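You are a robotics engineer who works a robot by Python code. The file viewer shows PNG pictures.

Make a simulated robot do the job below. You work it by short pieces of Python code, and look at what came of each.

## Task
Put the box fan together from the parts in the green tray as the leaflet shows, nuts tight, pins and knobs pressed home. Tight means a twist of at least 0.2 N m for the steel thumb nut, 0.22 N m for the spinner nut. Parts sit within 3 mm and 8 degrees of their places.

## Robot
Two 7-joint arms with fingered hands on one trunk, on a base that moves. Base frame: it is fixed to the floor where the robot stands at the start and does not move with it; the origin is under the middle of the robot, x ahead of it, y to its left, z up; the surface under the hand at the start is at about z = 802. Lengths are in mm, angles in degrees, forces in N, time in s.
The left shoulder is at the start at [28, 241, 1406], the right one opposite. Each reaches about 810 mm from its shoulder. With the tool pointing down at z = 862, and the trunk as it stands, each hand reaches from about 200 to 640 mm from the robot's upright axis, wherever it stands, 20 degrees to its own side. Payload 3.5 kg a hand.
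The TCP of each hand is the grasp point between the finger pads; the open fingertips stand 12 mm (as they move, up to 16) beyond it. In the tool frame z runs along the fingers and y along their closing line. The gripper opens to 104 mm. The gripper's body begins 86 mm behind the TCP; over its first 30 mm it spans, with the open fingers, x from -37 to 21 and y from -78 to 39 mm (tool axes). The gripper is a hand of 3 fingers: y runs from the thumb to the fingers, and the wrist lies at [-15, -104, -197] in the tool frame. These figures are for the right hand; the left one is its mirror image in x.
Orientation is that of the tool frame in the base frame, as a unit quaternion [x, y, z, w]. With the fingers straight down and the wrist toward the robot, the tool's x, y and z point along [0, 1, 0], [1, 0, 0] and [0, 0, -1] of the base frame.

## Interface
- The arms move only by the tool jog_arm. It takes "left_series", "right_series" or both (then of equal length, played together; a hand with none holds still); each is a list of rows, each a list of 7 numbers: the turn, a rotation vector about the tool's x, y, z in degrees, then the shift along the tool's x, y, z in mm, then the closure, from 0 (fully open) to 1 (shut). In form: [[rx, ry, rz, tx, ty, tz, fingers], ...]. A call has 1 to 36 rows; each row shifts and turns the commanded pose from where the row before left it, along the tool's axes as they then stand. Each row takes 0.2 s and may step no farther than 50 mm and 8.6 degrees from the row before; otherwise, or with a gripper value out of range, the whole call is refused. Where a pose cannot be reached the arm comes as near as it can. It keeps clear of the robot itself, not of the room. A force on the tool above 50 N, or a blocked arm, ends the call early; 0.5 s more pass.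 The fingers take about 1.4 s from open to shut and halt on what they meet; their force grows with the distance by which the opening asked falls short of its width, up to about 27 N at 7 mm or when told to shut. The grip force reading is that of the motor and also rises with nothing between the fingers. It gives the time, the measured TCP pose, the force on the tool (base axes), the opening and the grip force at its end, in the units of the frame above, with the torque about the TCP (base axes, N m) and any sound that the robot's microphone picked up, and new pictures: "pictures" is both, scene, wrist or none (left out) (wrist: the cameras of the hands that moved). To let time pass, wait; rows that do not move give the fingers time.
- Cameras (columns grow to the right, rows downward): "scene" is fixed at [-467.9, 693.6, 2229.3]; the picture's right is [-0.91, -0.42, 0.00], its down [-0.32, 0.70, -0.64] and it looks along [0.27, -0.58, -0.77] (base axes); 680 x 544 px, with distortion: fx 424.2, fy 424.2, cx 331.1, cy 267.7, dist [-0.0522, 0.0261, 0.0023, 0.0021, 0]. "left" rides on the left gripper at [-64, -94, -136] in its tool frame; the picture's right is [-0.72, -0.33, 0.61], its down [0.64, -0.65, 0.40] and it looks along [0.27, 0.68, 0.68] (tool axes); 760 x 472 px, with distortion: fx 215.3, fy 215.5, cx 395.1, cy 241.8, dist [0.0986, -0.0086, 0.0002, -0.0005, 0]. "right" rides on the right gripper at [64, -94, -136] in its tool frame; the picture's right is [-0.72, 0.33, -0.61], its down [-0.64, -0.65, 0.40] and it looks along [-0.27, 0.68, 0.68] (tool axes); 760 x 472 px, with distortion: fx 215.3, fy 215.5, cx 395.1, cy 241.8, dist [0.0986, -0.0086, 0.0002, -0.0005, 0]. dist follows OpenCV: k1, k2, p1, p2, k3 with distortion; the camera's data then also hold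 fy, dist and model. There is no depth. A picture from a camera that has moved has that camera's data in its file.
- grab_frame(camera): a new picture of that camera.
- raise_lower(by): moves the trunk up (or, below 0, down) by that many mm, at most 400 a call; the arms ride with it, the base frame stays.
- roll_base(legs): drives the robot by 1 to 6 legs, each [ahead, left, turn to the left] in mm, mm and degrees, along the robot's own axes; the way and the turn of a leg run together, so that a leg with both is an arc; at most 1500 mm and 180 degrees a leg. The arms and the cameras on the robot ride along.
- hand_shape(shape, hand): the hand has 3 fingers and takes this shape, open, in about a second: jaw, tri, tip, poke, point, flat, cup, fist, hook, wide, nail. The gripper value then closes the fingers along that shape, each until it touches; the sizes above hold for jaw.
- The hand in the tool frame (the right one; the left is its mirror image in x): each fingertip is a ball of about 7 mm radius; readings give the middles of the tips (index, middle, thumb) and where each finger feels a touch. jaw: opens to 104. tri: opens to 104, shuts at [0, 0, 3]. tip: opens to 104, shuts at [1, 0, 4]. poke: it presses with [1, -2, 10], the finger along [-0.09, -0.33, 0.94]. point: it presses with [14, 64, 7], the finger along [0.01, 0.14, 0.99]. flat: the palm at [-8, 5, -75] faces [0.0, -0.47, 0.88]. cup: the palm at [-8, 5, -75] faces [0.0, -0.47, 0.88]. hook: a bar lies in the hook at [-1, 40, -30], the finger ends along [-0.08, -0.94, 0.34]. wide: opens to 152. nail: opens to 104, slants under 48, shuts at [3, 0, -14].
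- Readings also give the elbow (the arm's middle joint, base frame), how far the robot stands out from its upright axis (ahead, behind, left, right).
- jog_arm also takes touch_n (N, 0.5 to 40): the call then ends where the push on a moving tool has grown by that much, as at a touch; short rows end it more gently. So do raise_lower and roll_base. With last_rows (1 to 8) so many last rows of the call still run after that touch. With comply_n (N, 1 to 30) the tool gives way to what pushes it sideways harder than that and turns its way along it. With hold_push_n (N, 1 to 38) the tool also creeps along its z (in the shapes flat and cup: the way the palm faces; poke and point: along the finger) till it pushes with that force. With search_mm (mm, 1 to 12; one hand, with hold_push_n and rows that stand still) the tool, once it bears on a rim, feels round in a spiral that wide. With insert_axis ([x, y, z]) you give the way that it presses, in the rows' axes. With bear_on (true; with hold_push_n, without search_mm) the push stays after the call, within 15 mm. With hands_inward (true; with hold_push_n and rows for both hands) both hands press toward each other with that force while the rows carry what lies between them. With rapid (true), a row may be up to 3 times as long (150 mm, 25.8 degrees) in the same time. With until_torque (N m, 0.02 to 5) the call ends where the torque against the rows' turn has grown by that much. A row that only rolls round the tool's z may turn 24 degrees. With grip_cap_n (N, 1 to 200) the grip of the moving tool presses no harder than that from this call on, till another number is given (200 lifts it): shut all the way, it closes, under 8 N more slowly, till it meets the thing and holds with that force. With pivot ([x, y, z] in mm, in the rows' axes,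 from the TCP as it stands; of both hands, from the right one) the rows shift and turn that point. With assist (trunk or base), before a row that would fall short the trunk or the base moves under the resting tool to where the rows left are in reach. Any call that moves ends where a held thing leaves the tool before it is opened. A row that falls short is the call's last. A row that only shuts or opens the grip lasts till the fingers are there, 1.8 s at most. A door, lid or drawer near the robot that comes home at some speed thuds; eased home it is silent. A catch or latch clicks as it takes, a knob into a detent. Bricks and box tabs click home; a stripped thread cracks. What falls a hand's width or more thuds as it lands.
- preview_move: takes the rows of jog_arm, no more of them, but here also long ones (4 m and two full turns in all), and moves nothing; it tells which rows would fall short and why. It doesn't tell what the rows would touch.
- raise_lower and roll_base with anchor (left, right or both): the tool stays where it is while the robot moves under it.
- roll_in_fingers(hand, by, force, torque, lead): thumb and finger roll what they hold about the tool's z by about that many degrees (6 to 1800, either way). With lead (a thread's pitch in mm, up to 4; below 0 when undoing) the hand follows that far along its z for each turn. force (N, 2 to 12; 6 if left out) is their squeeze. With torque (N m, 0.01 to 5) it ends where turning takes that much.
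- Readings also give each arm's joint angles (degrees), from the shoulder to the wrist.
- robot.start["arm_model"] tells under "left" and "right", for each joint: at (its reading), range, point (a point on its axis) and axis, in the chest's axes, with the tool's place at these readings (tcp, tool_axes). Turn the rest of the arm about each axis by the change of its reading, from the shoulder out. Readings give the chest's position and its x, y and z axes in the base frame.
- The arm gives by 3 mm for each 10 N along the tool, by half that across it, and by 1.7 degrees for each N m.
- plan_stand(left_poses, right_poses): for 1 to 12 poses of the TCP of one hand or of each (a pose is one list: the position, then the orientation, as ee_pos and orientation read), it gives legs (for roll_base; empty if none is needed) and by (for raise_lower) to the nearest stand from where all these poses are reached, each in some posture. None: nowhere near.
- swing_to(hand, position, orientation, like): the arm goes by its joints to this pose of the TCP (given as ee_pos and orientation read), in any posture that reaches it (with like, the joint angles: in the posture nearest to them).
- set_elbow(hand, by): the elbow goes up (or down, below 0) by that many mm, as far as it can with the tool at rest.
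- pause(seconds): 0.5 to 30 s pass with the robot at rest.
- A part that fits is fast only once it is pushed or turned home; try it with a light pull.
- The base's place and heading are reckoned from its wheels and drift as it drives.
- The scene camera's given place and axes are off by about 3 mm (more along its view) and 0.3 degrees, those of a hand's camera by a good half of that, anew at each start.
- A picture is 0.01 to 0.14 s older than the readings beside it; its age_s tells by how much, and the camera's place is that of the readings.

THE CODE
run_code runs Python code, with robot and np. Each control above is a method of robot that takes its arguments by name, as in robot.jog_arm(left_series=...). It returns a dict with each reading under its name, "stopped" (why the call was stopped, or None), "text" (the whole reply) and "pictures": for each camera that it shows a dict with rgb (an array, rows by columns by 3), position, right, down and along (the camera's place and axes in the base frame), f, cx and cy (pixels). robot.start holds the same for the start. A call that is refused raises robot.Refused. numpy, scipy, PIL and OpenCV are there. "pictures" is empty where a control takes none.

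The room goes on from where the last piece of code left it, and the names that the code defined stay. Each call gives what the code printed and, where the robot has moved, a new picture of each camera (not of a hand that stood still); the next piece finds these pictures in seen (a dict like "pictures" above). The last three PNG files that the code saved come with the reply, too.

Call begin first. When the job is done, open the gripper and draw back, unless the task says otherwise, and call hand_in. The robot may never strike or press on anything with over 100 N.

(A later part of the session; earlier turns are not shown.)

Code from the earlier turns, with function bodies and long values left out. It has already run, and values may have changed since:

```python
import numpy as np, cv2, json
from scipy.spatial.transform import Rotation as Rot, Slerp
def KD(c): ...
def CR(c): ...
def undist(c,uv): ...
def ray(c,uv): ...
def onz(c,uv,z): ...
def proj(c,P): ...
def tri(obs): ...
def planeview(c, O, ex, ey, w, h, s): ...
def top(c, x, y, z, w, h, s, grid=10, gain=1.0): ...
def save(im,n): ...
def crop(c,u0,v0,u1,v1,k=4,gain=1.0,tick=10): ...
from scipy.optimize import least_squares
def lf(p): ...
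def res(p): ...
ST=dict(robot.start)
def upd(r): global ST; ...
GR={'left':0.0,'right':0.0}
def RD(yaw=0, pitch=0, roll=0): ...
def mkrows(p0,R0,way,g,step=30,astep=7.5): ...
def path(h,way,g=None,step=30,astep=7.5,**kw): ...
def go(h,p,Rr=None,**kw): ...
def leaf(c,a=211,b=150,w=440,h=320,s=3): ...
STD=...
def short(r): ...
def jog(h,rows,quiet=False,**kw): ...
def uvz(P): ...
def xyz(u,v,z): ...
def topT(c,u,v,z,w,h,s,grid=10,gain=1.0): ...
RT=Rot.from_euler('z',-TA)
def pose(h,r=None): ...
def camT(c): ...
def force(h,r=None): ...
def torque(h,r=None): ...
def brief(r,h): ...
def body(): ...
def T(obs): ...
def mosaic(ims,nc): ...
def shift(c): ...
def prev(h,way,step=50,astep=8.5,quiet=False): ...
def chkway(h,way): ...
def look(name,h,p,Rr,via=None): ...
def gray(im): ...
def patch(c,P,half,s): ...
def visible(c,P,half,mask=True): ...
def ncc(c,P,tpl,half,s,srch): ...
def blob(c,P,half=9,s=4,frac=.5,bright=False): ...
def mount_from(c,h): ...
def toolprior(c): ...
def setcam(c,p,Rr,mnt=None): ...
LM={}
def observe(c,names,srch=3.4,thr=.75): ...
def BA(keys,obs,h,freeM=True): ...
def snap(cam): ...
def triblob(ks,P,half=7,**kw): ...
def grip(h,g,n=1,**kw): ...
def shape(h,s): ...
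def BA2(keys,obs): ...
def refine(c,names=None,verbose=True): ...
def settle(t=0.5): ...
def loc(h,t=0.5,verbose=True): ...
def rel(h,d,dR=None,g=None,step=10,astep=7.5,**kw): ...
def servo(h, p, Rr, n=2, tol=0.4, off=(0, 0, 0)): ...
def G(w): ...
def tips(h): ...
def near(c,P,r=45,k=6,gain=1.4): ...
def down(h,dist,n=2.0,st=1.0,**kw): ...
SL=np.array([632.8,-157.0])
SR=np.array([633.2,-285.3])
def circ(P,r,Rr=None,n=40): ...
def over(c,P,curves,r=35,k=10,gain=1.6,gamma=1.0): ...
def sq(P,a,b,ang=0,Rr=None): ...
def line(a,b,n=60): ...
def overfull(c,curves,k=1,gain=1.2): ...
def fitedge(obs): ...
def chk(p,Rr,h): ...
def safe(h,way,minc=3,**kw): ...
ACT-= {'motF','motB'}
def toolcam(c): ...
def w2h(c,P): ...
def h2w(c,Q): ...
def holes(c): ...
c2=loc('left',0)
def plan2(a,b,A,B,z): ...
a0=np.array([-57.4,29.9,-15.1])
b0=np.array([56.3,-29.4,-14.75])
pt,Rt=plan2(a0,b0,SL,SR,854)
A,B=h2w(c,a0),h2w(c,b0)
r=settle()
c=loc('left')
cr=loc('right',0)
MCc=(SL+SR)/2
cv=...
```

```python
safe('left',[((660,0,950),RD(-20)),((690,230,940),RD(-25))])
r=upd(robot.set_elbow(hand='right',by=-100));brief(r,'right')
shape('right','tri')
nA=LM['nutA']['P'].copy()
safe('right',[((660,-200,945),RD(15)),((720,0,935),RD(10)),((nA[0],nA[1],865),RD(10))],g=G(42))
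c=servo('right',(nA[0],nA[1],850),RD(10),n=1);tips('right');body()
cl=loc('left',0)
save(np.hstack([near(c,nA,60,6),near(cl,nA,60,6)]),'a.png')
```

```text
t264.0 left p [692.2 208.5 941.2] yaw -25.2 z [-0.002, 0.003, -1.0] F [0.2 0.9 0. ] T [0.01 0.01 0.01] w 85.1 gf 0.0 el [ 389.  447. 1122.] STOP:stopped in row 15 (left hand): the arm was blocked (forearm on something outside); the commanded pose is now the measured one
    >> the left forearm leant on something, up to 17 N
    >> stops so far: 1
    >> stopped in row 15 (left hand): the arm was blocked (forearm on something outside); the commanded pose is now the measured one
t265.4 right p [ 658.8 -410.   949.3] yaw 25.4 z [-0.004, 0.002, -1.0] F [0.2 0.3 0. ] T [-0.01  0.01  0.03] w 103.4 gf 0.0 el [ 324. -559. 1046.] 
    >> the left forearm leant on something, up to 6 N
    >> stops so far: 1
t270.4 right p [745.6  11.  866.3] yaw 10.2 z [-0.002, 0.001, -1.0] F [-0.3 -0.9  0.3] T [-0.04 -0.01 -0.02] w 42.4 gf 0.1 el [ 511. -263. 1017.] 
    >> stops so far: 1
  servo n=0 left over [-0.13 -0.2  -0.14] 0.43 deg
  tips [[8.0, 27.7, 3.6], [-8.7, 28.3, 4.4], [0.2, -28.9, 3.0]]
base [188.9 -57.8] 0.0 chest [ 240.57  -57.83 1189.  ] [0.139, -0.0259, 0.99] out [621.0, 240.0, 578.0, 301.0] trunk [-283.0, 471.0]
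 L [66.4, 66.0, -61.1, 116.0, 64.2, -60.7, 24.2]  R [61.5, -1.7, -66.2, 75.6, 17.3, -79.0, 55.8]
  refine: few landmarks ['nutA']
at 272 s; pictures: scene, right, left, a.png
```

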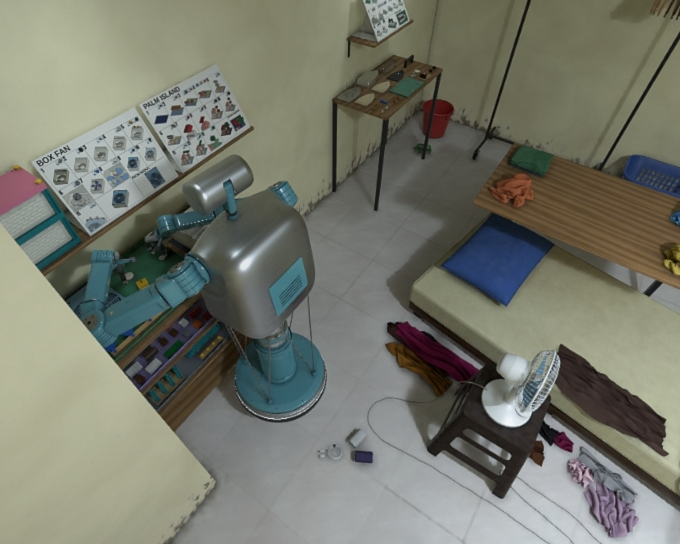

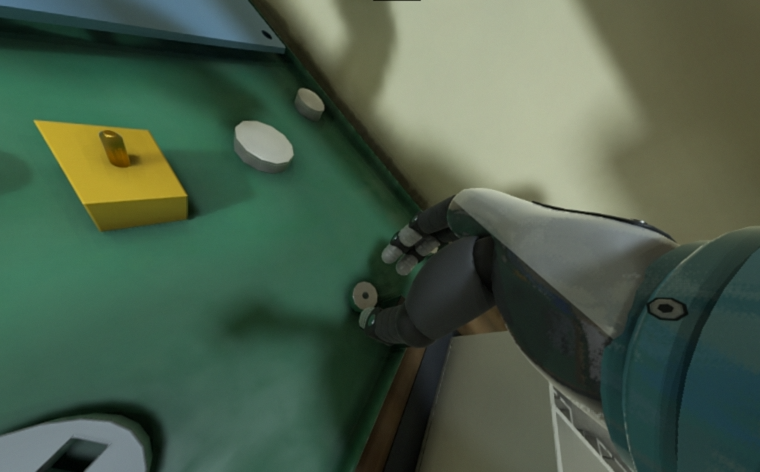

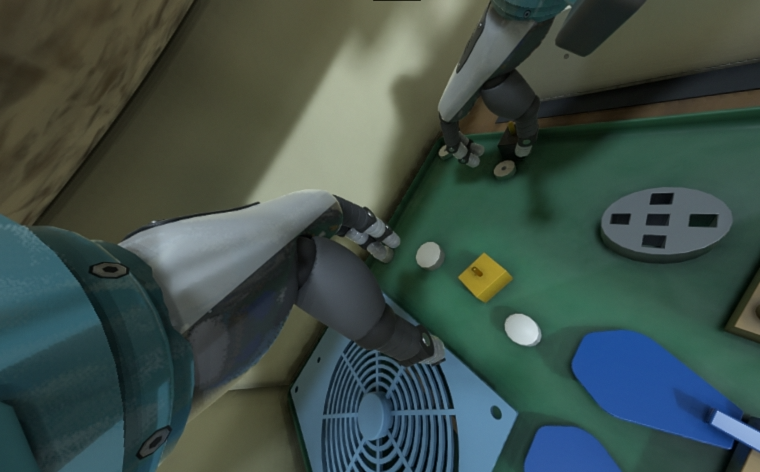

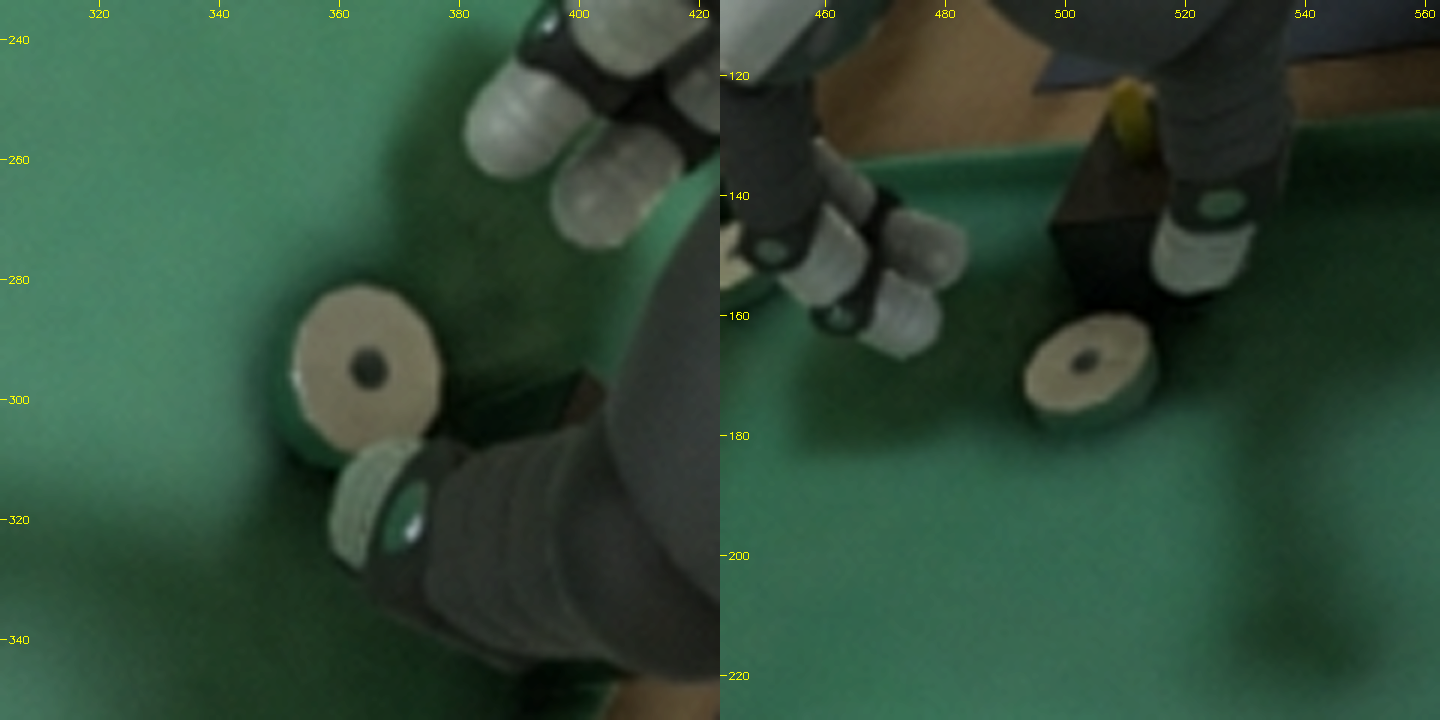

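```python
r=upd(robot.set_elbow(hand='left',by=-130));brief(r,'left');body()
STD.add('stops so far')
def jog(h,rows,quiet=False,**kw):
    r=None
    for i in range(0,len(rows),36):
        r=upd(robot.jog_arm(**{h+'_series':rows[i:i+36]},**kw))
        if r['stopped'] or short(r): break
    GR[h]=rows[-1][6]
    bad=short(r) or 'leant' in r['text'] or (r['stopped'] and not any(s in r['stopped'] for s in('as much as was asked','torque','search','sank','felt')))
    if not quiet or bad: brief(r,h)
    if bad: raise Exception('unexpected stop')
    return r
def shoulder(h):
    A=np.array(ST['chest axes']).T
    return RT.apply(np.array(ST['chest position'])+A@np.array([20,240.5*(1 if h=='left' else -1),0]))
def wristp(h,p,Rr): return np.array(p)+Rr.apply([-15*(1 if h=='right' else -1),-104,-197])
def elbow_pred(h,way):
    S_=shoulder(h);p0,R0=pose(h);E=RT.apply(ST[h+'_elbow']);out=[]
    for w in way:
        p1=np.array(w[0],float);R1=w[1] if w[1] is not None else R0
        rv=(R0.inv()*R1).as_rotvec()
        for t in np.linspace(.05,1,20):
            W=wristp(h,p0+(p1-p0)*t,R0*Rot.from_rotvec(rv*t));d=W-S_;L=np.linalg.norm(d);d/=L
            a=(303**2-280**2+L*L)/(2*L);rad=np.sqrt(max(303**2-a*a,1));C=S_+a*d
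            e=E-C;e-=d*(e@d);E=C+rad*e/np.linalg.norm(e);out.append(E)
        p0,R0=p1,R1
    return np.array(out)
def path(h,way,g=None,step=30,astep=7.5,**kw):
    p0,R0=pose(h)
    rows=mkrows(p0,R0,way,GR[h] if g is None else g,step,astep)
    if h=='left' and elbow_pred(h,way)[:,1].max()>340 and not kw.get('touch_n'):
        q=kw.pop('quiet',False)
        for i in range(0,len(rows),2):
            for _ in range(3):
                if RT.apply(ST['left_elbow'])[1]>365 and RT.apply(ST['left_elbow'])[2]>960: upd(robot.set_elbow(hand='left',by=-35))
            if RT.apply(ST['left_elbow'])[1]>405: brief(ST,h);raise Exception('left elbow near wall')
            r=jog(h,rows[i:i+2],quiet=True,**kw)
        if not q: brief(r,h)
        return r
    return jog(h,rows,**kw)
print(shoulder('left'),np.linalg.norm(shoulder('left')-RT.apply(ST['left_elbow'])),np.linalg.norm(wristp('left',*pose('left'))-RT.apply(ST['left_elbow'])))
```

```text
t273.7 left p [692.1 208.5 941.1] yaw -25.2 z [-0.001, 0.002, -1.0] F [-0.5 -0.3 -0.8] T [ 0.02 -0.01 -0.01] w 85.1 gf 0.0 el [390. 380. 995.] 
    >> stops so far: 1
base [188.9 -57.8] 0.0 chest [ 240.55  -57.73 1188.8 ] [0.1391, -0.0258, 0.9899] out [621.0, 240.0, 515.0, 301.0] trunk [-283.0, 471.0]
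 L [35.7, 42.4, -14.5, 116.0, 51.6, -87.1, 7.1]  R [61.5, -1.7, -66.1, 75.6, 17.3, -79.0, 55.8]
[ 260.17  182.79 1186.  ] 304.33972718633856 282.3483579021617
at 274 s; pictures: scene
```

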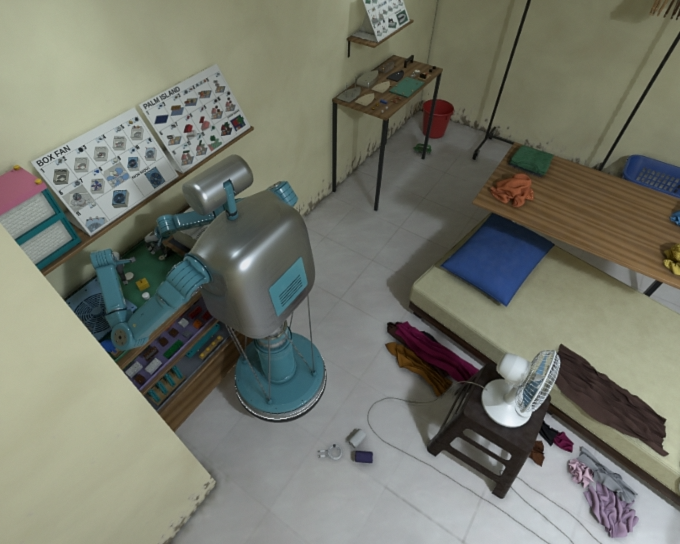

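```python
import inspect
def refine(c,names=None,verbose=True):
    p0,R0=toolprior(c);c=setcam(c,p0,R0)
    ob=observe(c,[n for n in (names or ACT)])
    for it in range(2):
        ns=list(ob)
        if len(ns)<1: 
            if verbose: print('  refine: no landmarks','tool',c['tool'][0])
            c['n']=0;return c
        P=np.array([LM[n]['P'] for n in ns]);U=np.array([ob[n] for n in ns]);w=np.array([.2 if LM[n]['kind']=='t' else .45 for n in ns])[:,None]
        def cam(x): return setcam(c,p0+x[:3],R0*Rot.from_rotvec(np.radians(x[3:])))
        s=least_squares(lambda x:np.r_[x[:3]/.6,x[3:]/.13,np.nan_to_num((proj(cam(x),P)-U)/w).ravel()],np.zeros(6),loss='soft_l1')
        e=np.linalg.norm(proj(cam(s.x),P)-U,axis=1)
        ob={n:ob[n] for n,ee in zip(ns,e) if ee<1.3}
    c=cam(s.x);c['n']=len(ns)
    if verbose: print('  refine n=%d med %.2f'%(len(ns),np.median(e)),'corr',s.x,'tool',c['tool'][0])
    return c
c=servo('right',(nA[0],nA[1],828),RD(10),n=2)
p,_=c['tool']
rel('right',np.array([nA[0],nA[1],817.6])-p,step=3)
c0=loc('right');brief(ST,'right')
t=toolcam(c0);print('nut in hand frame',blob(t,w2h(c0,nA),8))
save(crop(c0,330,235,430,335,7,2.0),'a.png')
```

```text
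servo n=1 left over [-0.95 -0.48  0.86] 0.45 deg
t277.8 right p [744.3   9.7 818.9] yaw 10.2 z [0.007, -0.005, -1.0] F [ 0.  -0.1  0. ] T [0.   0.   0.02] w 42.4 gf 0.1 el [ 506. -266. 1008.] 
  refine n=1 med 0.27 corr [ 0.    0.96 -0.18 -0.    0.   -0.  ] tool [743.99  11.57 818.93]
t278.3 right p [744.1  10.  818.9] yaw 10.3 z [0.007, -0.005, -1.0] F [ 0.1  0.3 -0.4] T [-0.02 -0.01 -0.01] w 42.4 gf 0.1 el [ 506. -266. 1008.] 
    >> left_mean force: [-0.07, 0.32, 0.33]
    >> right_mean force: [0.1, 0.19, 0.11]
nut in hand frame (array([ 0.79,  0.14, -3.67]), np.float64(5.897063257722367))
at 278 s; pictures: scene, right, a.png
```

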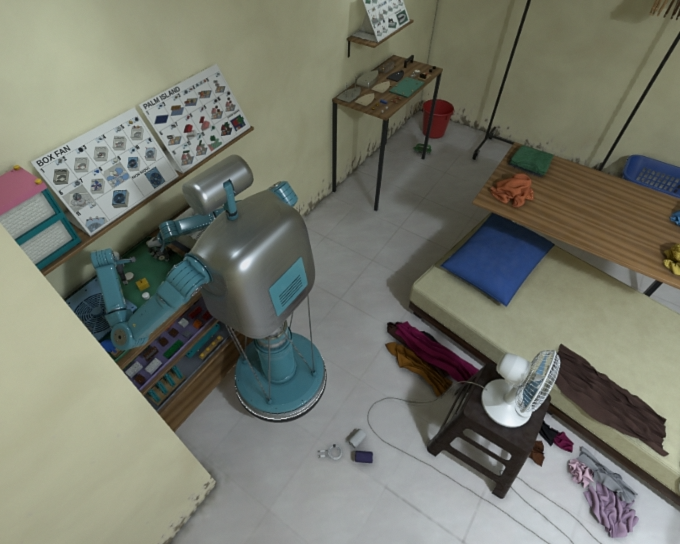

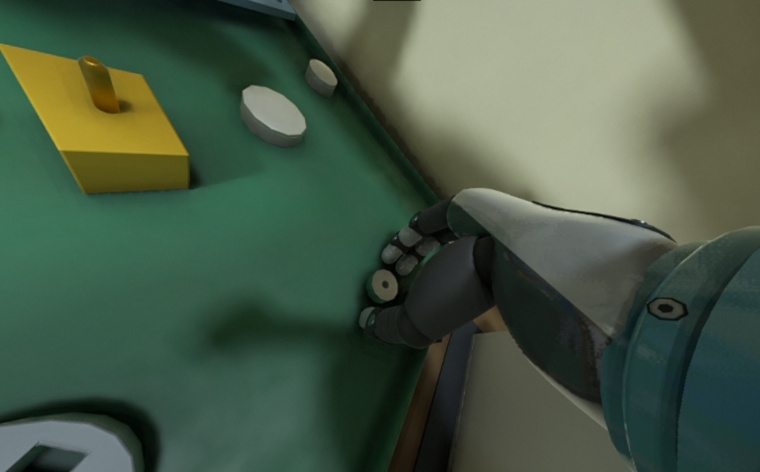

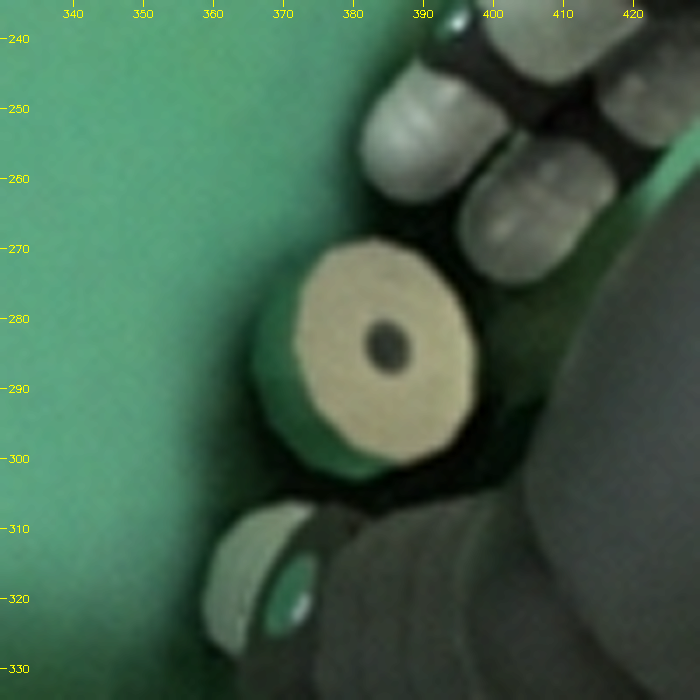

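```python
rel('right',(.7,0,-1.4))
c0=loc('right');brief(ST,'right')
NH=blob(toolcam(c0),w2h(c0,nA),8)[0];print(NH)
r=grip('right',1.0,grip_cap_n=6)
r=settle(0.6);brief(r,'right');tips('right')
ACT.discard('nutA')
r=rel('right',(0,0,30),step=6)
r=settle(0.6);brief(r,'right')
c2=snap('right');cl=loc('left',0)
t=toolcam(c2);NH=blob(t,NH,8)[0];print(NH)
cv=[circ(NH,13),circ(NH-[0,0,11],13),circ(NH,3)]
cw=[h2w(c2,q) for q in cv]
save(np.hstack([over(t,NH,cv,gain=1.8),over(cl,h2w(c2,NH),cw,gain=1.8)]),'a.png')
```

```text
t278.7 right p [744.9  11.7 817. ] yaw 10.1 z [0.004, -0.005, -1.0] F [ 0.2 -0.7  0.3] T [-0.03  0.    0.03] w 42.4 gf 0.0 el [ 505. -263. 1008.] 
  refine n=1 med 0.34 corr [-0.4   0.41 -0.48  0.    0.    0.  ] tool [745.04  12.2  816.77]
t279.2 right p [744.9  11.8 817.2] yaw 10.2 z [0.005, -0.006, -1.0] F [-0.3 -0.3  0.3] T [ 0.   -0.01 -0.01] w 42.4 gf 0.2 el [ 505. -263. 1008.] 
    >> left_mean force: [-0.05, -0.27, 0.19]
    >> right_mean force: [0.0, -0.05, -0.46]
[-0.15 -0.35 -1.51]
t280.7 right p [744.8  11.8 817.2] yaw 10.2 z [0.005, -0.006, -1.0] F [0.2 0.6 0.2] T [ 0.03 -0.01 -0.01] w 18.2 gf 6.1 el [ 505. -263. 1008.] 
    >> left_mean force: [0.13, -0.03, 0.25]
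    >> right_mean force: [0.22, 0.17, 0.09]
    >> right_touch: [[5.8, 10.0, 4.4], [-7.1, 10.2, 3.7], [-1.8, -12.6, 3.0]]
t281.3 right p [745.   11.8 817.3] yaw 10.2 z [0.005, -0.006, -1.0] F [-0.1 -0.4  0.3] T [ 0.03  0.03 -0.01] w 17.1 gf 5.7 el [ 505. -263. 1008.] 
    >> left_mean force: [0.04, -0.29, -0.24]
    >> right_mean force: [0.03, -0.08, 0.41]
    >> right_touch: [[5.7, 9.0, 3.2], [-7.8, 8.6, 4.5], [-1.1, -12.7, 3.1]]
  tips [[8.4, 14.2, 4.1], [-9.1, 14.4, 4.9], [-0.2, -19.1, 3.1]]
t282.6 right p [743.8  11.4 846.6] yaw 10.2 z [0.005, -0.006, -1.0] F [ 0.   0.3 -1.2] T [ 0.04 -0.02  0.  ] w 17.1 gf 6.4 el [ 513. -266. 1016.] 
    >> right_touch: [[5.4, 8.7, 3.7], [-7.7, 8.5, 3.3], [-1.2, -12.1, 3.1]]
t283.2 right p [743.5  11.8 846.2] yaw 10.3 z [0.007, -0.007, -1.0] F [-0.4 -0.1 -1.8] T [0.04 0.04 0.01] w 17.1 gf 5.9 el [ 508. -266. 1019.] 
    >> left_mean force: [-0.19, 0.14, -0.06]
    >> right_mean force: [-0.43, -0.23, -0.17]
    >> right_touch: [[6.4, 9.0, 4.2], [-8.2, 9.4, 4.3], [-1.0, -13.6, 3.4]]
  refine n=3 med 0.95 corr [-1.39 -1.09  0.07  0.24 -0.17 -0.59] tool [690.48 208.21 941.43]
[-1.51 -0.72 -1.51]
at 283 s; pictures: scene, right, a.png
```

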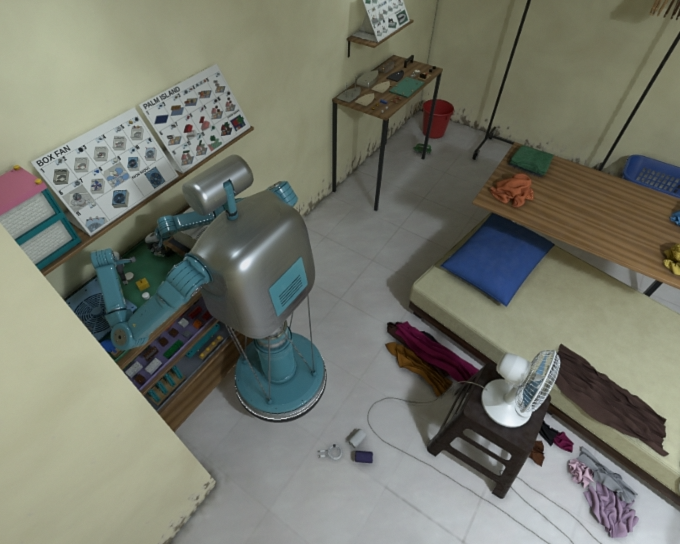

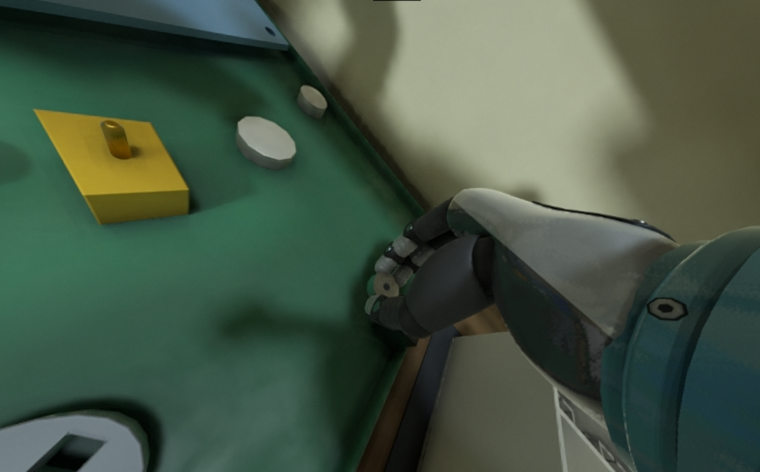

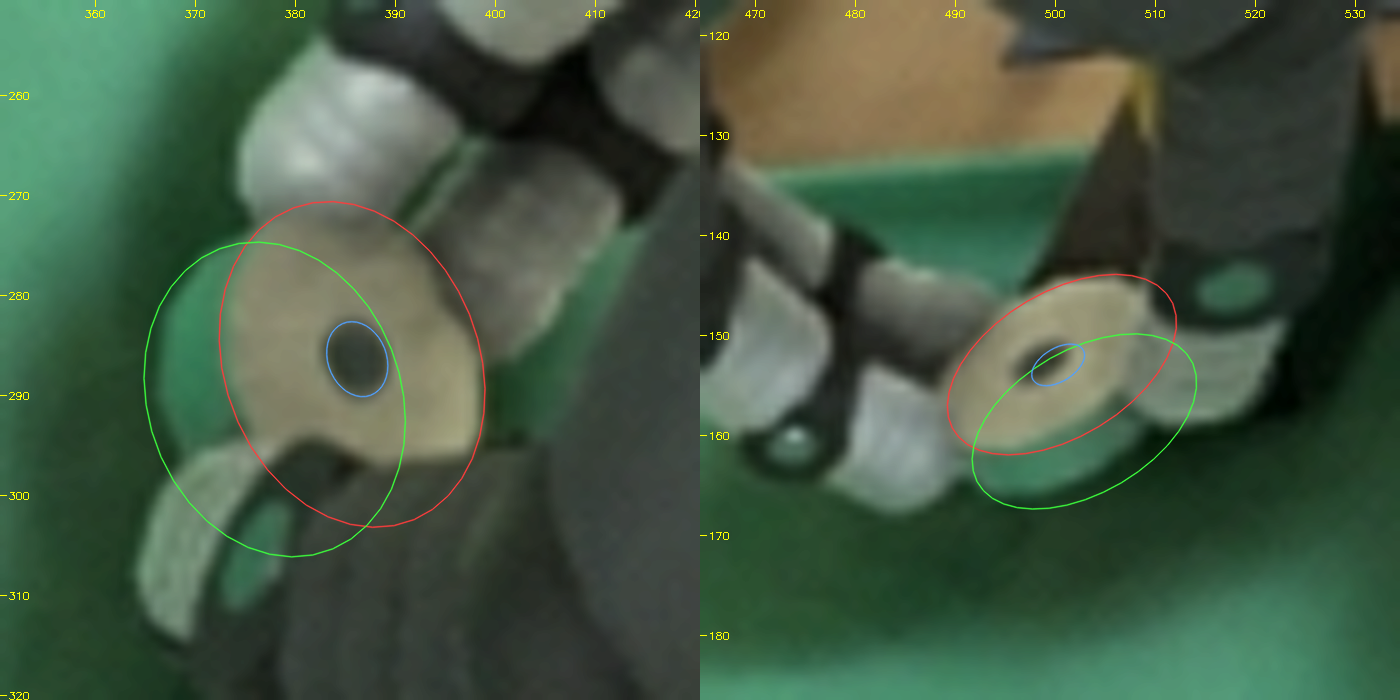

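```python
safe('right',[((735,5,935),None),((650,-150,940),RD(25)),((*SR,940),RD(30)),((*SR,870),RD(30))])
safe('left',[((670,60,945),RD(-20)),((660,-60,945),RD(-20))])
off=np.array([NH[1],NH[0],0])
c=servo('right',(*SR,850),RD(30),off=off);cl=loc('left',0);brief(ST,'right')
print(blob(toolcam(c),NH,8))
cv=[circ(NH,12.5),circ(NH-[0,0,10],12.5),circ(NH,3)]
cw=[h2w(c,q) for q in cv]+[circ((*SR,834),3),circ((*SR,822),3)]
save(np.hstack([over(c,(*SR,838),cw,gain=1.8),over(cl,(*SR,838),cw,gain=1.8)]),'a.png')
```

```text
t287.2 right p [ 632.9 -284.9  870.9] yaw 29.6 z [-0.004, 0.002, -1.0] F [-0.2 -0.4 -0.6] T [0. 0. 0.] w 17.1 gf 5.8 el [ 359. -549. 1055.] 
    >> right_touch: [[5.9, 9.1, 4.0], [-8.2, 9.6, 3.8], [-1.4, -12.2, 3.1]]
t293.0 left p [659.6 -58.5 949. ] yaw -20.2 z [0.002, -0.006, -1.0] F [ 0.2 -0.6 -0.6] T [ 0.02 -0.02  0.02] w 85.1 gf 0.1 el [486. 206. 985.] 
    >> right_touch: [[7.6, 8.7, 4.1], [-7.8, 8.4, 3.3], [-1.6, -13.1, 3.4]]
  servo n=6 left over [0.13 0.48 0.65] 0.32 deg
  refine n=10 med 0.16 corr [-0.55  0.02 -1.22 -0.15  0.32 -0.03] tool [658.84 -59.36 947.86]
t295.9 right p [ 632.9 -285.   849.5] yaw 30.2 z [0.002, -0.005, -1.0] F [ 0.7  0.  -0.1] T [-0.01 -0.    0.01] w 17.2 gf 5.9 el [ 357. -552. 1046.] 
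    >> left_mean force: [0.08, 0.09, -0.08]
    >> right_mean force: [-0.2, 0.31, -0.19]
    >> right_touch: [[7.1, 8.9, 3.9], [-8.0, 10.1, 4.0], [-1.0, -12.6, 2.5]]
(array([-1.35, -0.53, -1.51]), np.float64(5.30758183425046))
at 296 s; pictures: scene, right, left, a.png
```

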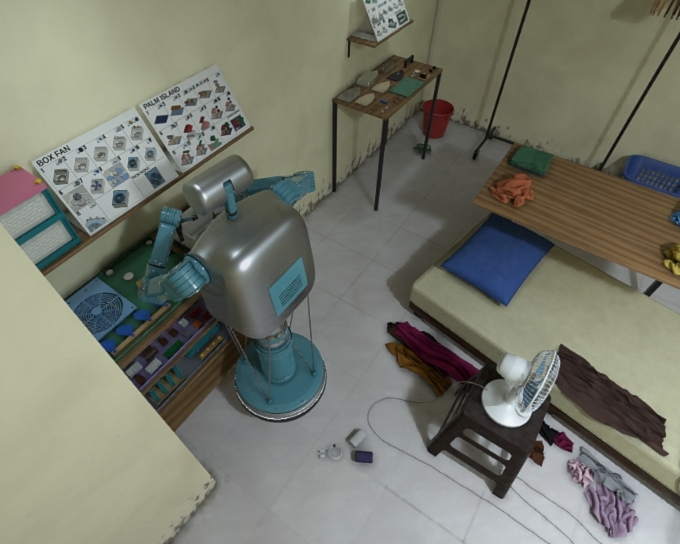

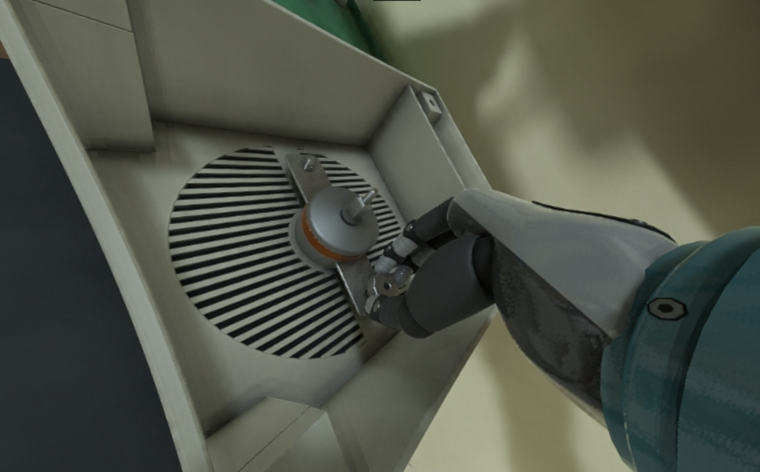

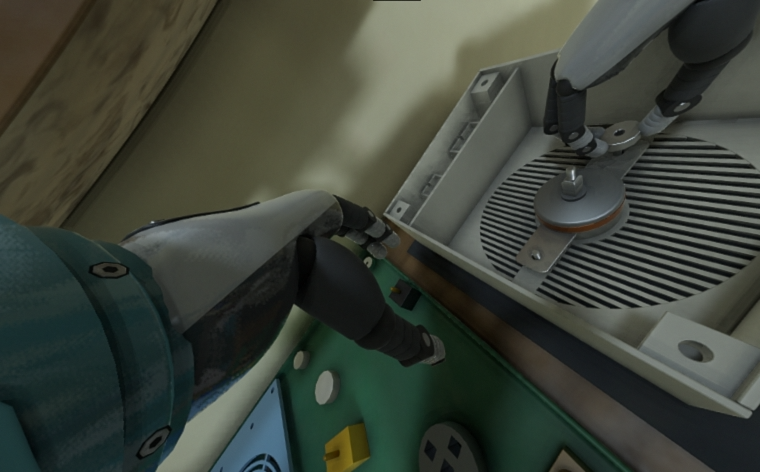

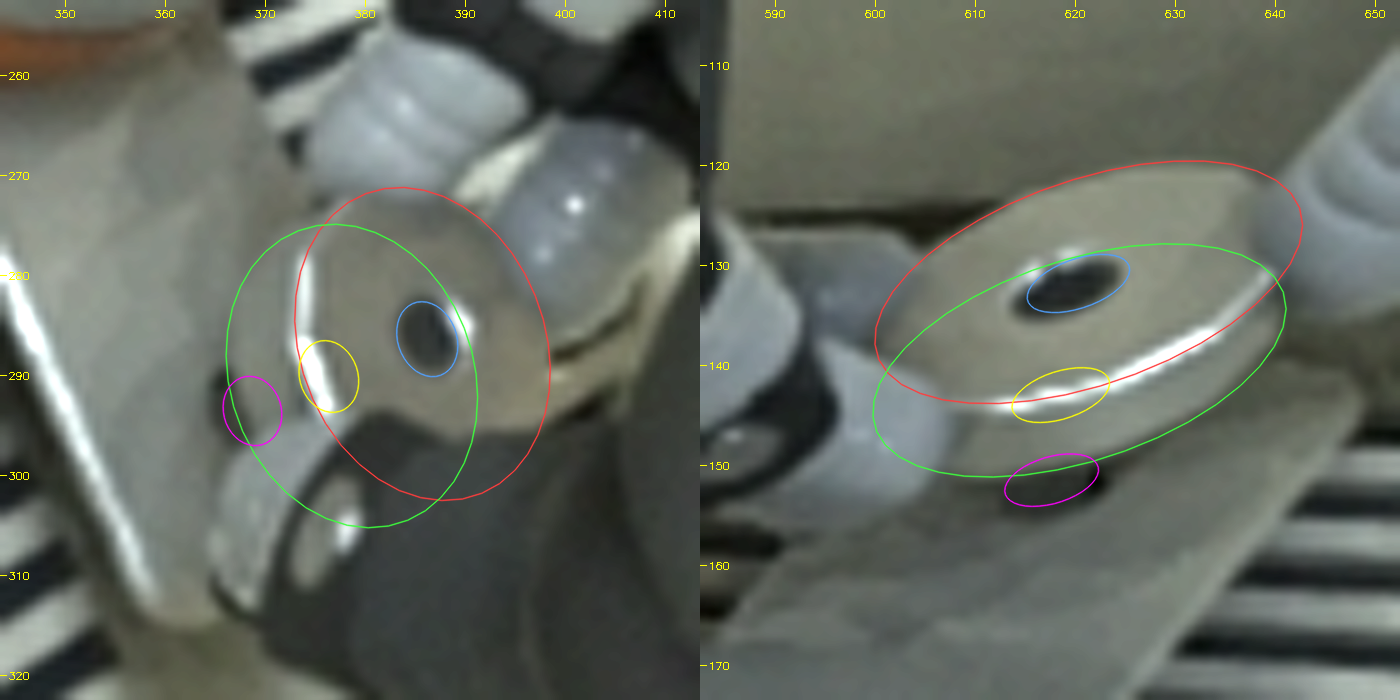

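```python
rel('right',(0,.3,-.5))
r=down('right',12,2.5,.5)
r=settle();brief(r,'right')
c=loc('right',0);cl=loc('left',0)
print(blob(toolcam(c),NH,8))
cw=[h2w(c,q) for q in cv]+[circ((*SR,834),3),circ((*SR,822),3)]
save(np.hstack([over(c,(*SR,838),cw,gain=1.8),over(cl,(*SR,838),cw,gain=1.8)]),'a.png')
```

```text
t296.2 right p [ 632.9 -285.   849.5] yaw 30.2 z [0.002, -0.005, -1.0] F [ 0.9 -0.3  0. ] T [-0.01 -0.02  0.  ] w 17.2 gf 6.7 el [ 357. -552. 1046.] 
    >> right_touch: [[5.3, 8.8, 3.7], [-8.3, 9.7, 3.5], [-1.5, -13.3, 3.7]]
t301.2 right p [ 634.2 -284.2  840.4] yaw 30.2 z [0.002, -0.005, -1.0] F [-0.5 -0.2  1.4] T [ 0.01 -0.04 -0.02] w 16.0 gf 6.6 el [ 356. -548. 1040.] STOP:stopped in row 23 (right hand): the force on the tool changed by as much as was asked; the commanded pose now lies on the row's line, as far along as the tool got
    >> right_touch: [[6.0, 9.0, 3.6], [-7.8, 8.3, 3.9], [-1.2, -13.0, 3.0]]
    >> stopped in row 23 (right hand): the force on the tool changed by as much as was asked; the commanded pose now lies on the row's line, as far along as the tool got
t301.8 right p [ 634.2 -284.2  840.4] yaw 30.2 z [0.002, -0.005, -1.0] F [0.  0.3 0.5] T [0.05 0.01 0.03] w 16.0 gf 5.8 el [ 356. -548. 1040.] 
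    >> left_mean force: [0.11, -0.24, -0.17]
    >> right_mean force: [0.2, -0.03, 0.59]
    >> right_touch: [[6.6, 9.1, 4.1], [-8.3, 8.2, 3.8], [-0.7, -12.8, 3.3]]
  refine n=6 med 0.17 corr [ 0.37  0.56 -0.58  0.05 -0.    0.07] tool [ 634.42 -283.86  839.91]
  refine n=10 med 0.15 corr [-0.55  0.   -1.31 -0.16  0.31 -0.02] tool [658.84 -59.34 947.82]
(array([-1.58, -0.76, -1.51]), np.float64(5.15547044374677))
at 302 s; pictures: scene, right, a.png
```

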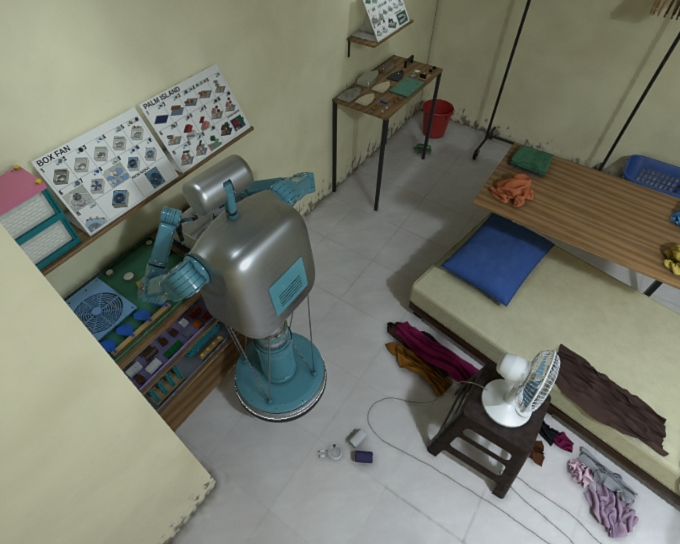

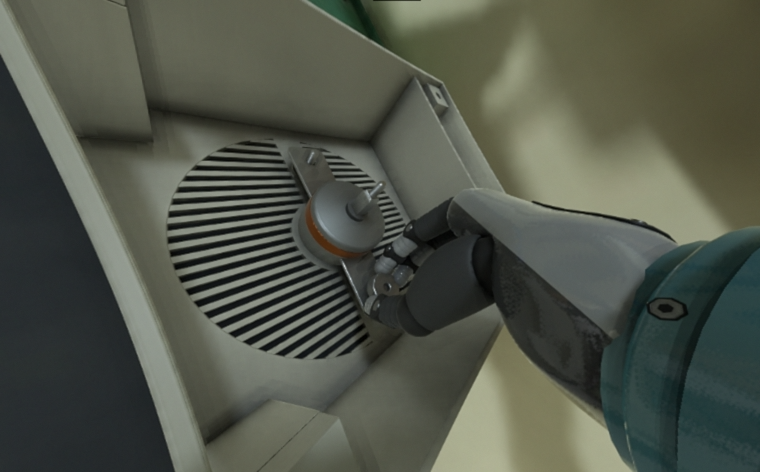

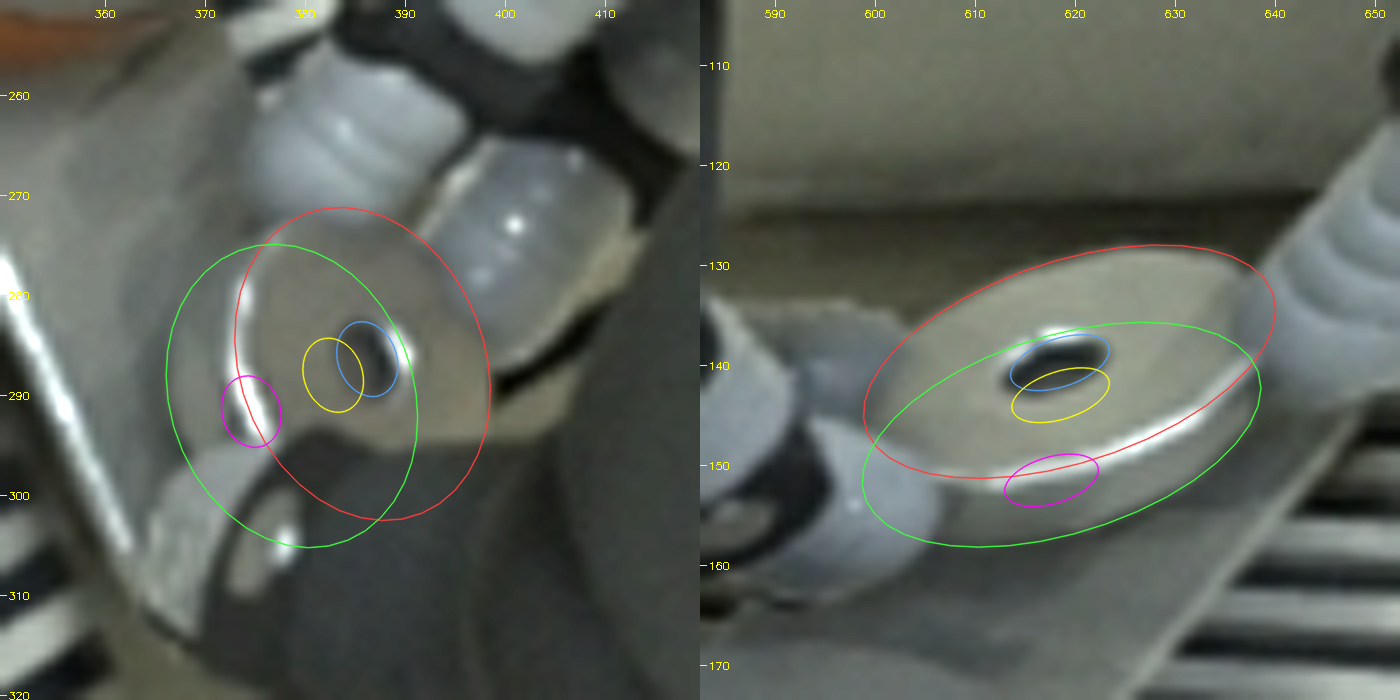

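```python
r=jog('right',[[0,0,5,0,0,0,1.0]]*11,hold_push_n=3,pivot=[float(off[0]),float(off[1]),5.0])
r=settle();brief(r,'right')
c=loc('right',0);cl=loc('left',0)
print(blob(toolcam(c),NH,8))
cw=[h2w(c,q) for q in cv]+[circ((*SR,834),3),circ((*SR,822),3)]
save(np.hstack([over(c,(*SR,838),cw,gain=1.8),over(cl,(*SR,838),cw,gain=1.8)]),'a.png')
```

```text
t304.4 right p [ 634.6 -284.5  839.8] yaw -25.0 z [0.006, 0.002, -1.0] F [-0.1  1.9  2.2] T [0.   0.   0.03] w 15.4 gf 6.4 el [ 370. -475.  966.] 
    >> right_touch: [[6.4, 9.5, 4.1], [-7.7, 9.6, 3.3], [-1.1, -13.1, 3.0]]
t304.9 right p [ 634.6 -284.6  839.7] yaw -25.0 z [0.006, -0.001, -1.0] F [-0.3  2.6  2.8] T [ 0.02 -0.01  0.05] w 15.4 gf 6.0 el [ 370. -475.  966.] 
    >> left_mean force: [-0.14, 0.19, -0.19]
    >> right_mean force: [0.13, 2.41, 2.97]
    >> right_touch: [[6.0, 9.7, 4.0], [-6.9, 9.9, 5.3], [-1.0, -13.0, 2.5]]
  refine n=5 med 0.16 corr [ 0.97 -0.36 -0.28  0.05 -0.02  0.14] tool [ 635.45 -285.11  838.87]
  refine n=9 med 0.16 corr [-0.33  0.16 -0.93 -0.08  0.26  0.03] tool [658.92 -59.01 948.24]
(array([-0.94, -1.29, -1.51]), np.float64(5.673542741562438))
at 305 s; pictures: scene, right, a.png
```

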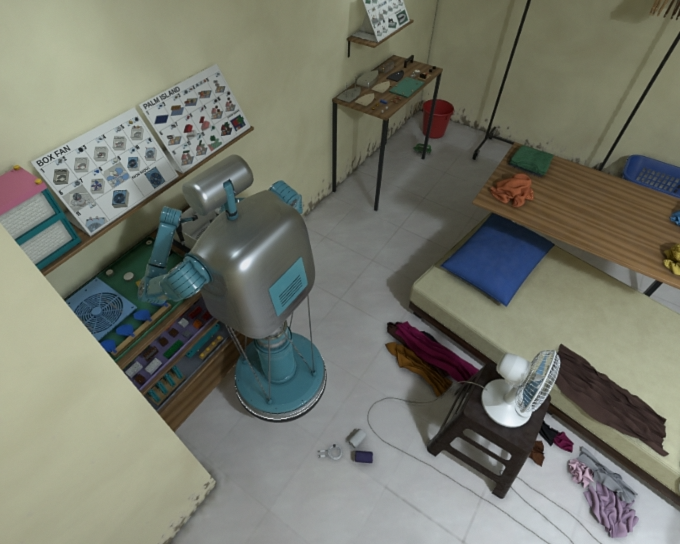

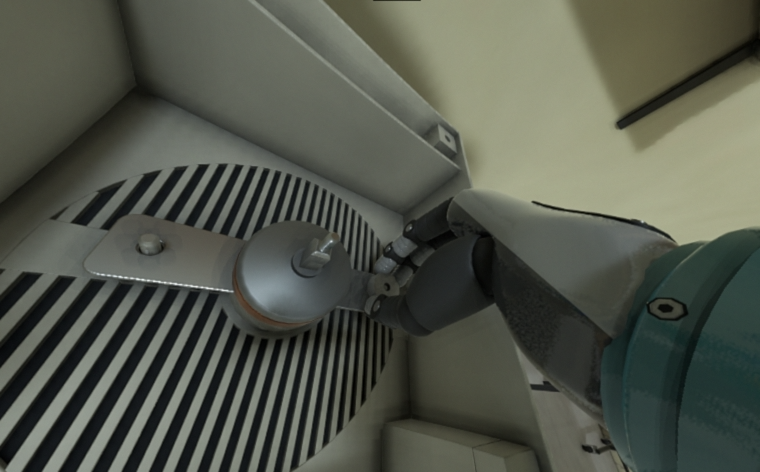

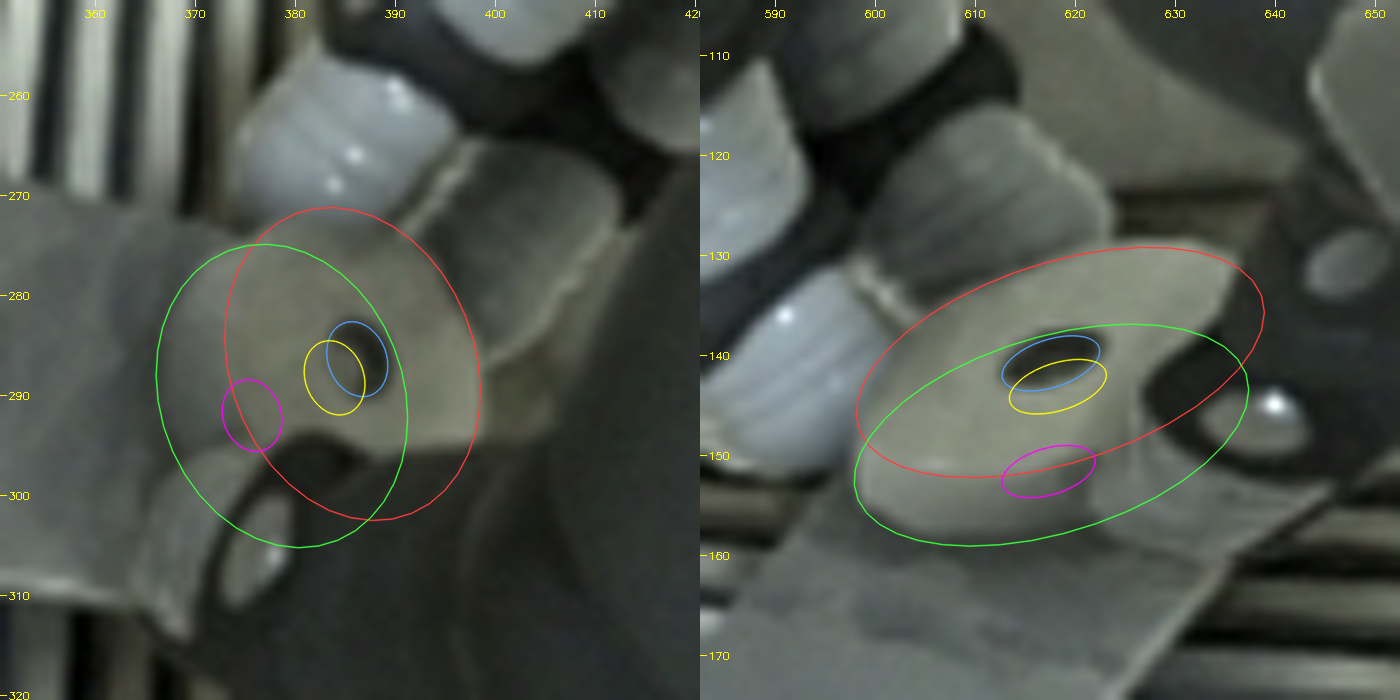

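```python
grip('right',G(40))
rel('right',(0,0,25),step=10)
safe('right',[((*SR,866),RD(5))])
shape('right','tip');grip('right',G(40))
c=loc('right');cl=loc('left',0)
def nutfit(S_,cs,z):
    ob=[]
    for cc in cs:
        Q,d=blob(cc,(*S_,z),7);ob.append((cc,proj(cc,Q)))
    return tri(ob)
print(nutfit(SR,[c,cl],838))
def nutcv(S_,z): return [circ((*S_,z),12.5),circ((*S_,z-10),12.5),circ((*S_,z),3)]
save(np.hstack([over(cc,(*SR,834),nutcv(SR,838),gain=1.8) for cc in(c,cl)]),'a.png')
```

```text
t306.2 right p [ 635.2 -285.2  838.5] yaw -24.7 z [0.004, -0.002, -1.0] F [ 0.4 -0.1  0. ] T [0.02 0.   0.03] w 36.5 gf 0.0 el [ 371. -470.  962.] 
    >> left_mean force: [-0.08, -0.03, -0.06]
    >> right_mean force: [0.24, 0.7, 0.71]
t307.3 right p [ 633.1 -285.6  863.1] yaw -24.8 z [0.007, -0.002, -1.0] F [-0.3  0.7 -0.3] T [-0.01 -0.02  0.02] w 36.6 gf 0.1 el [ 379. -472.  969.] 
t308.5 right p [ 635.2 -284.6  865.5] yaw 5.2 z [0.003, -0.002, -1.0] F [-0.1  0.1 -0.8] T [-0.02  0.04 -0.02] w 36.6 gf 0.0 el [ 358. -521. 1005.] 
t311.3 right p [ 635.4 -286.8  866.3] yaw 4.9 z [0.003, -0.002, -1.0] F [-0.2 -0.5  0.1] T [0.03 0.02 0.  ] w 38.5 gf 0.1 el [ 356. -524. 1005.] 
    >> left_mean force: [-0.03, -0.21, 0.2]
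    >> right_mean force: [-0.15, 0.09, -0.15]
  refine n=9 med 0.23 corr [ 0.18  0.8  -0.43  0.07  0.04  0.02] tool [ 635.47 -285.42  865.75]
  refine n=10 med 0.17 corr [-0.36  0.09 -0.92 -0.07  0.3   0.06] tool [659.03 -59.29 948.15]
(array([ 633.39, -285.21,  837.65]), [0.1, 0.0])
at 312 s; pictures: scene, right, a.png
```

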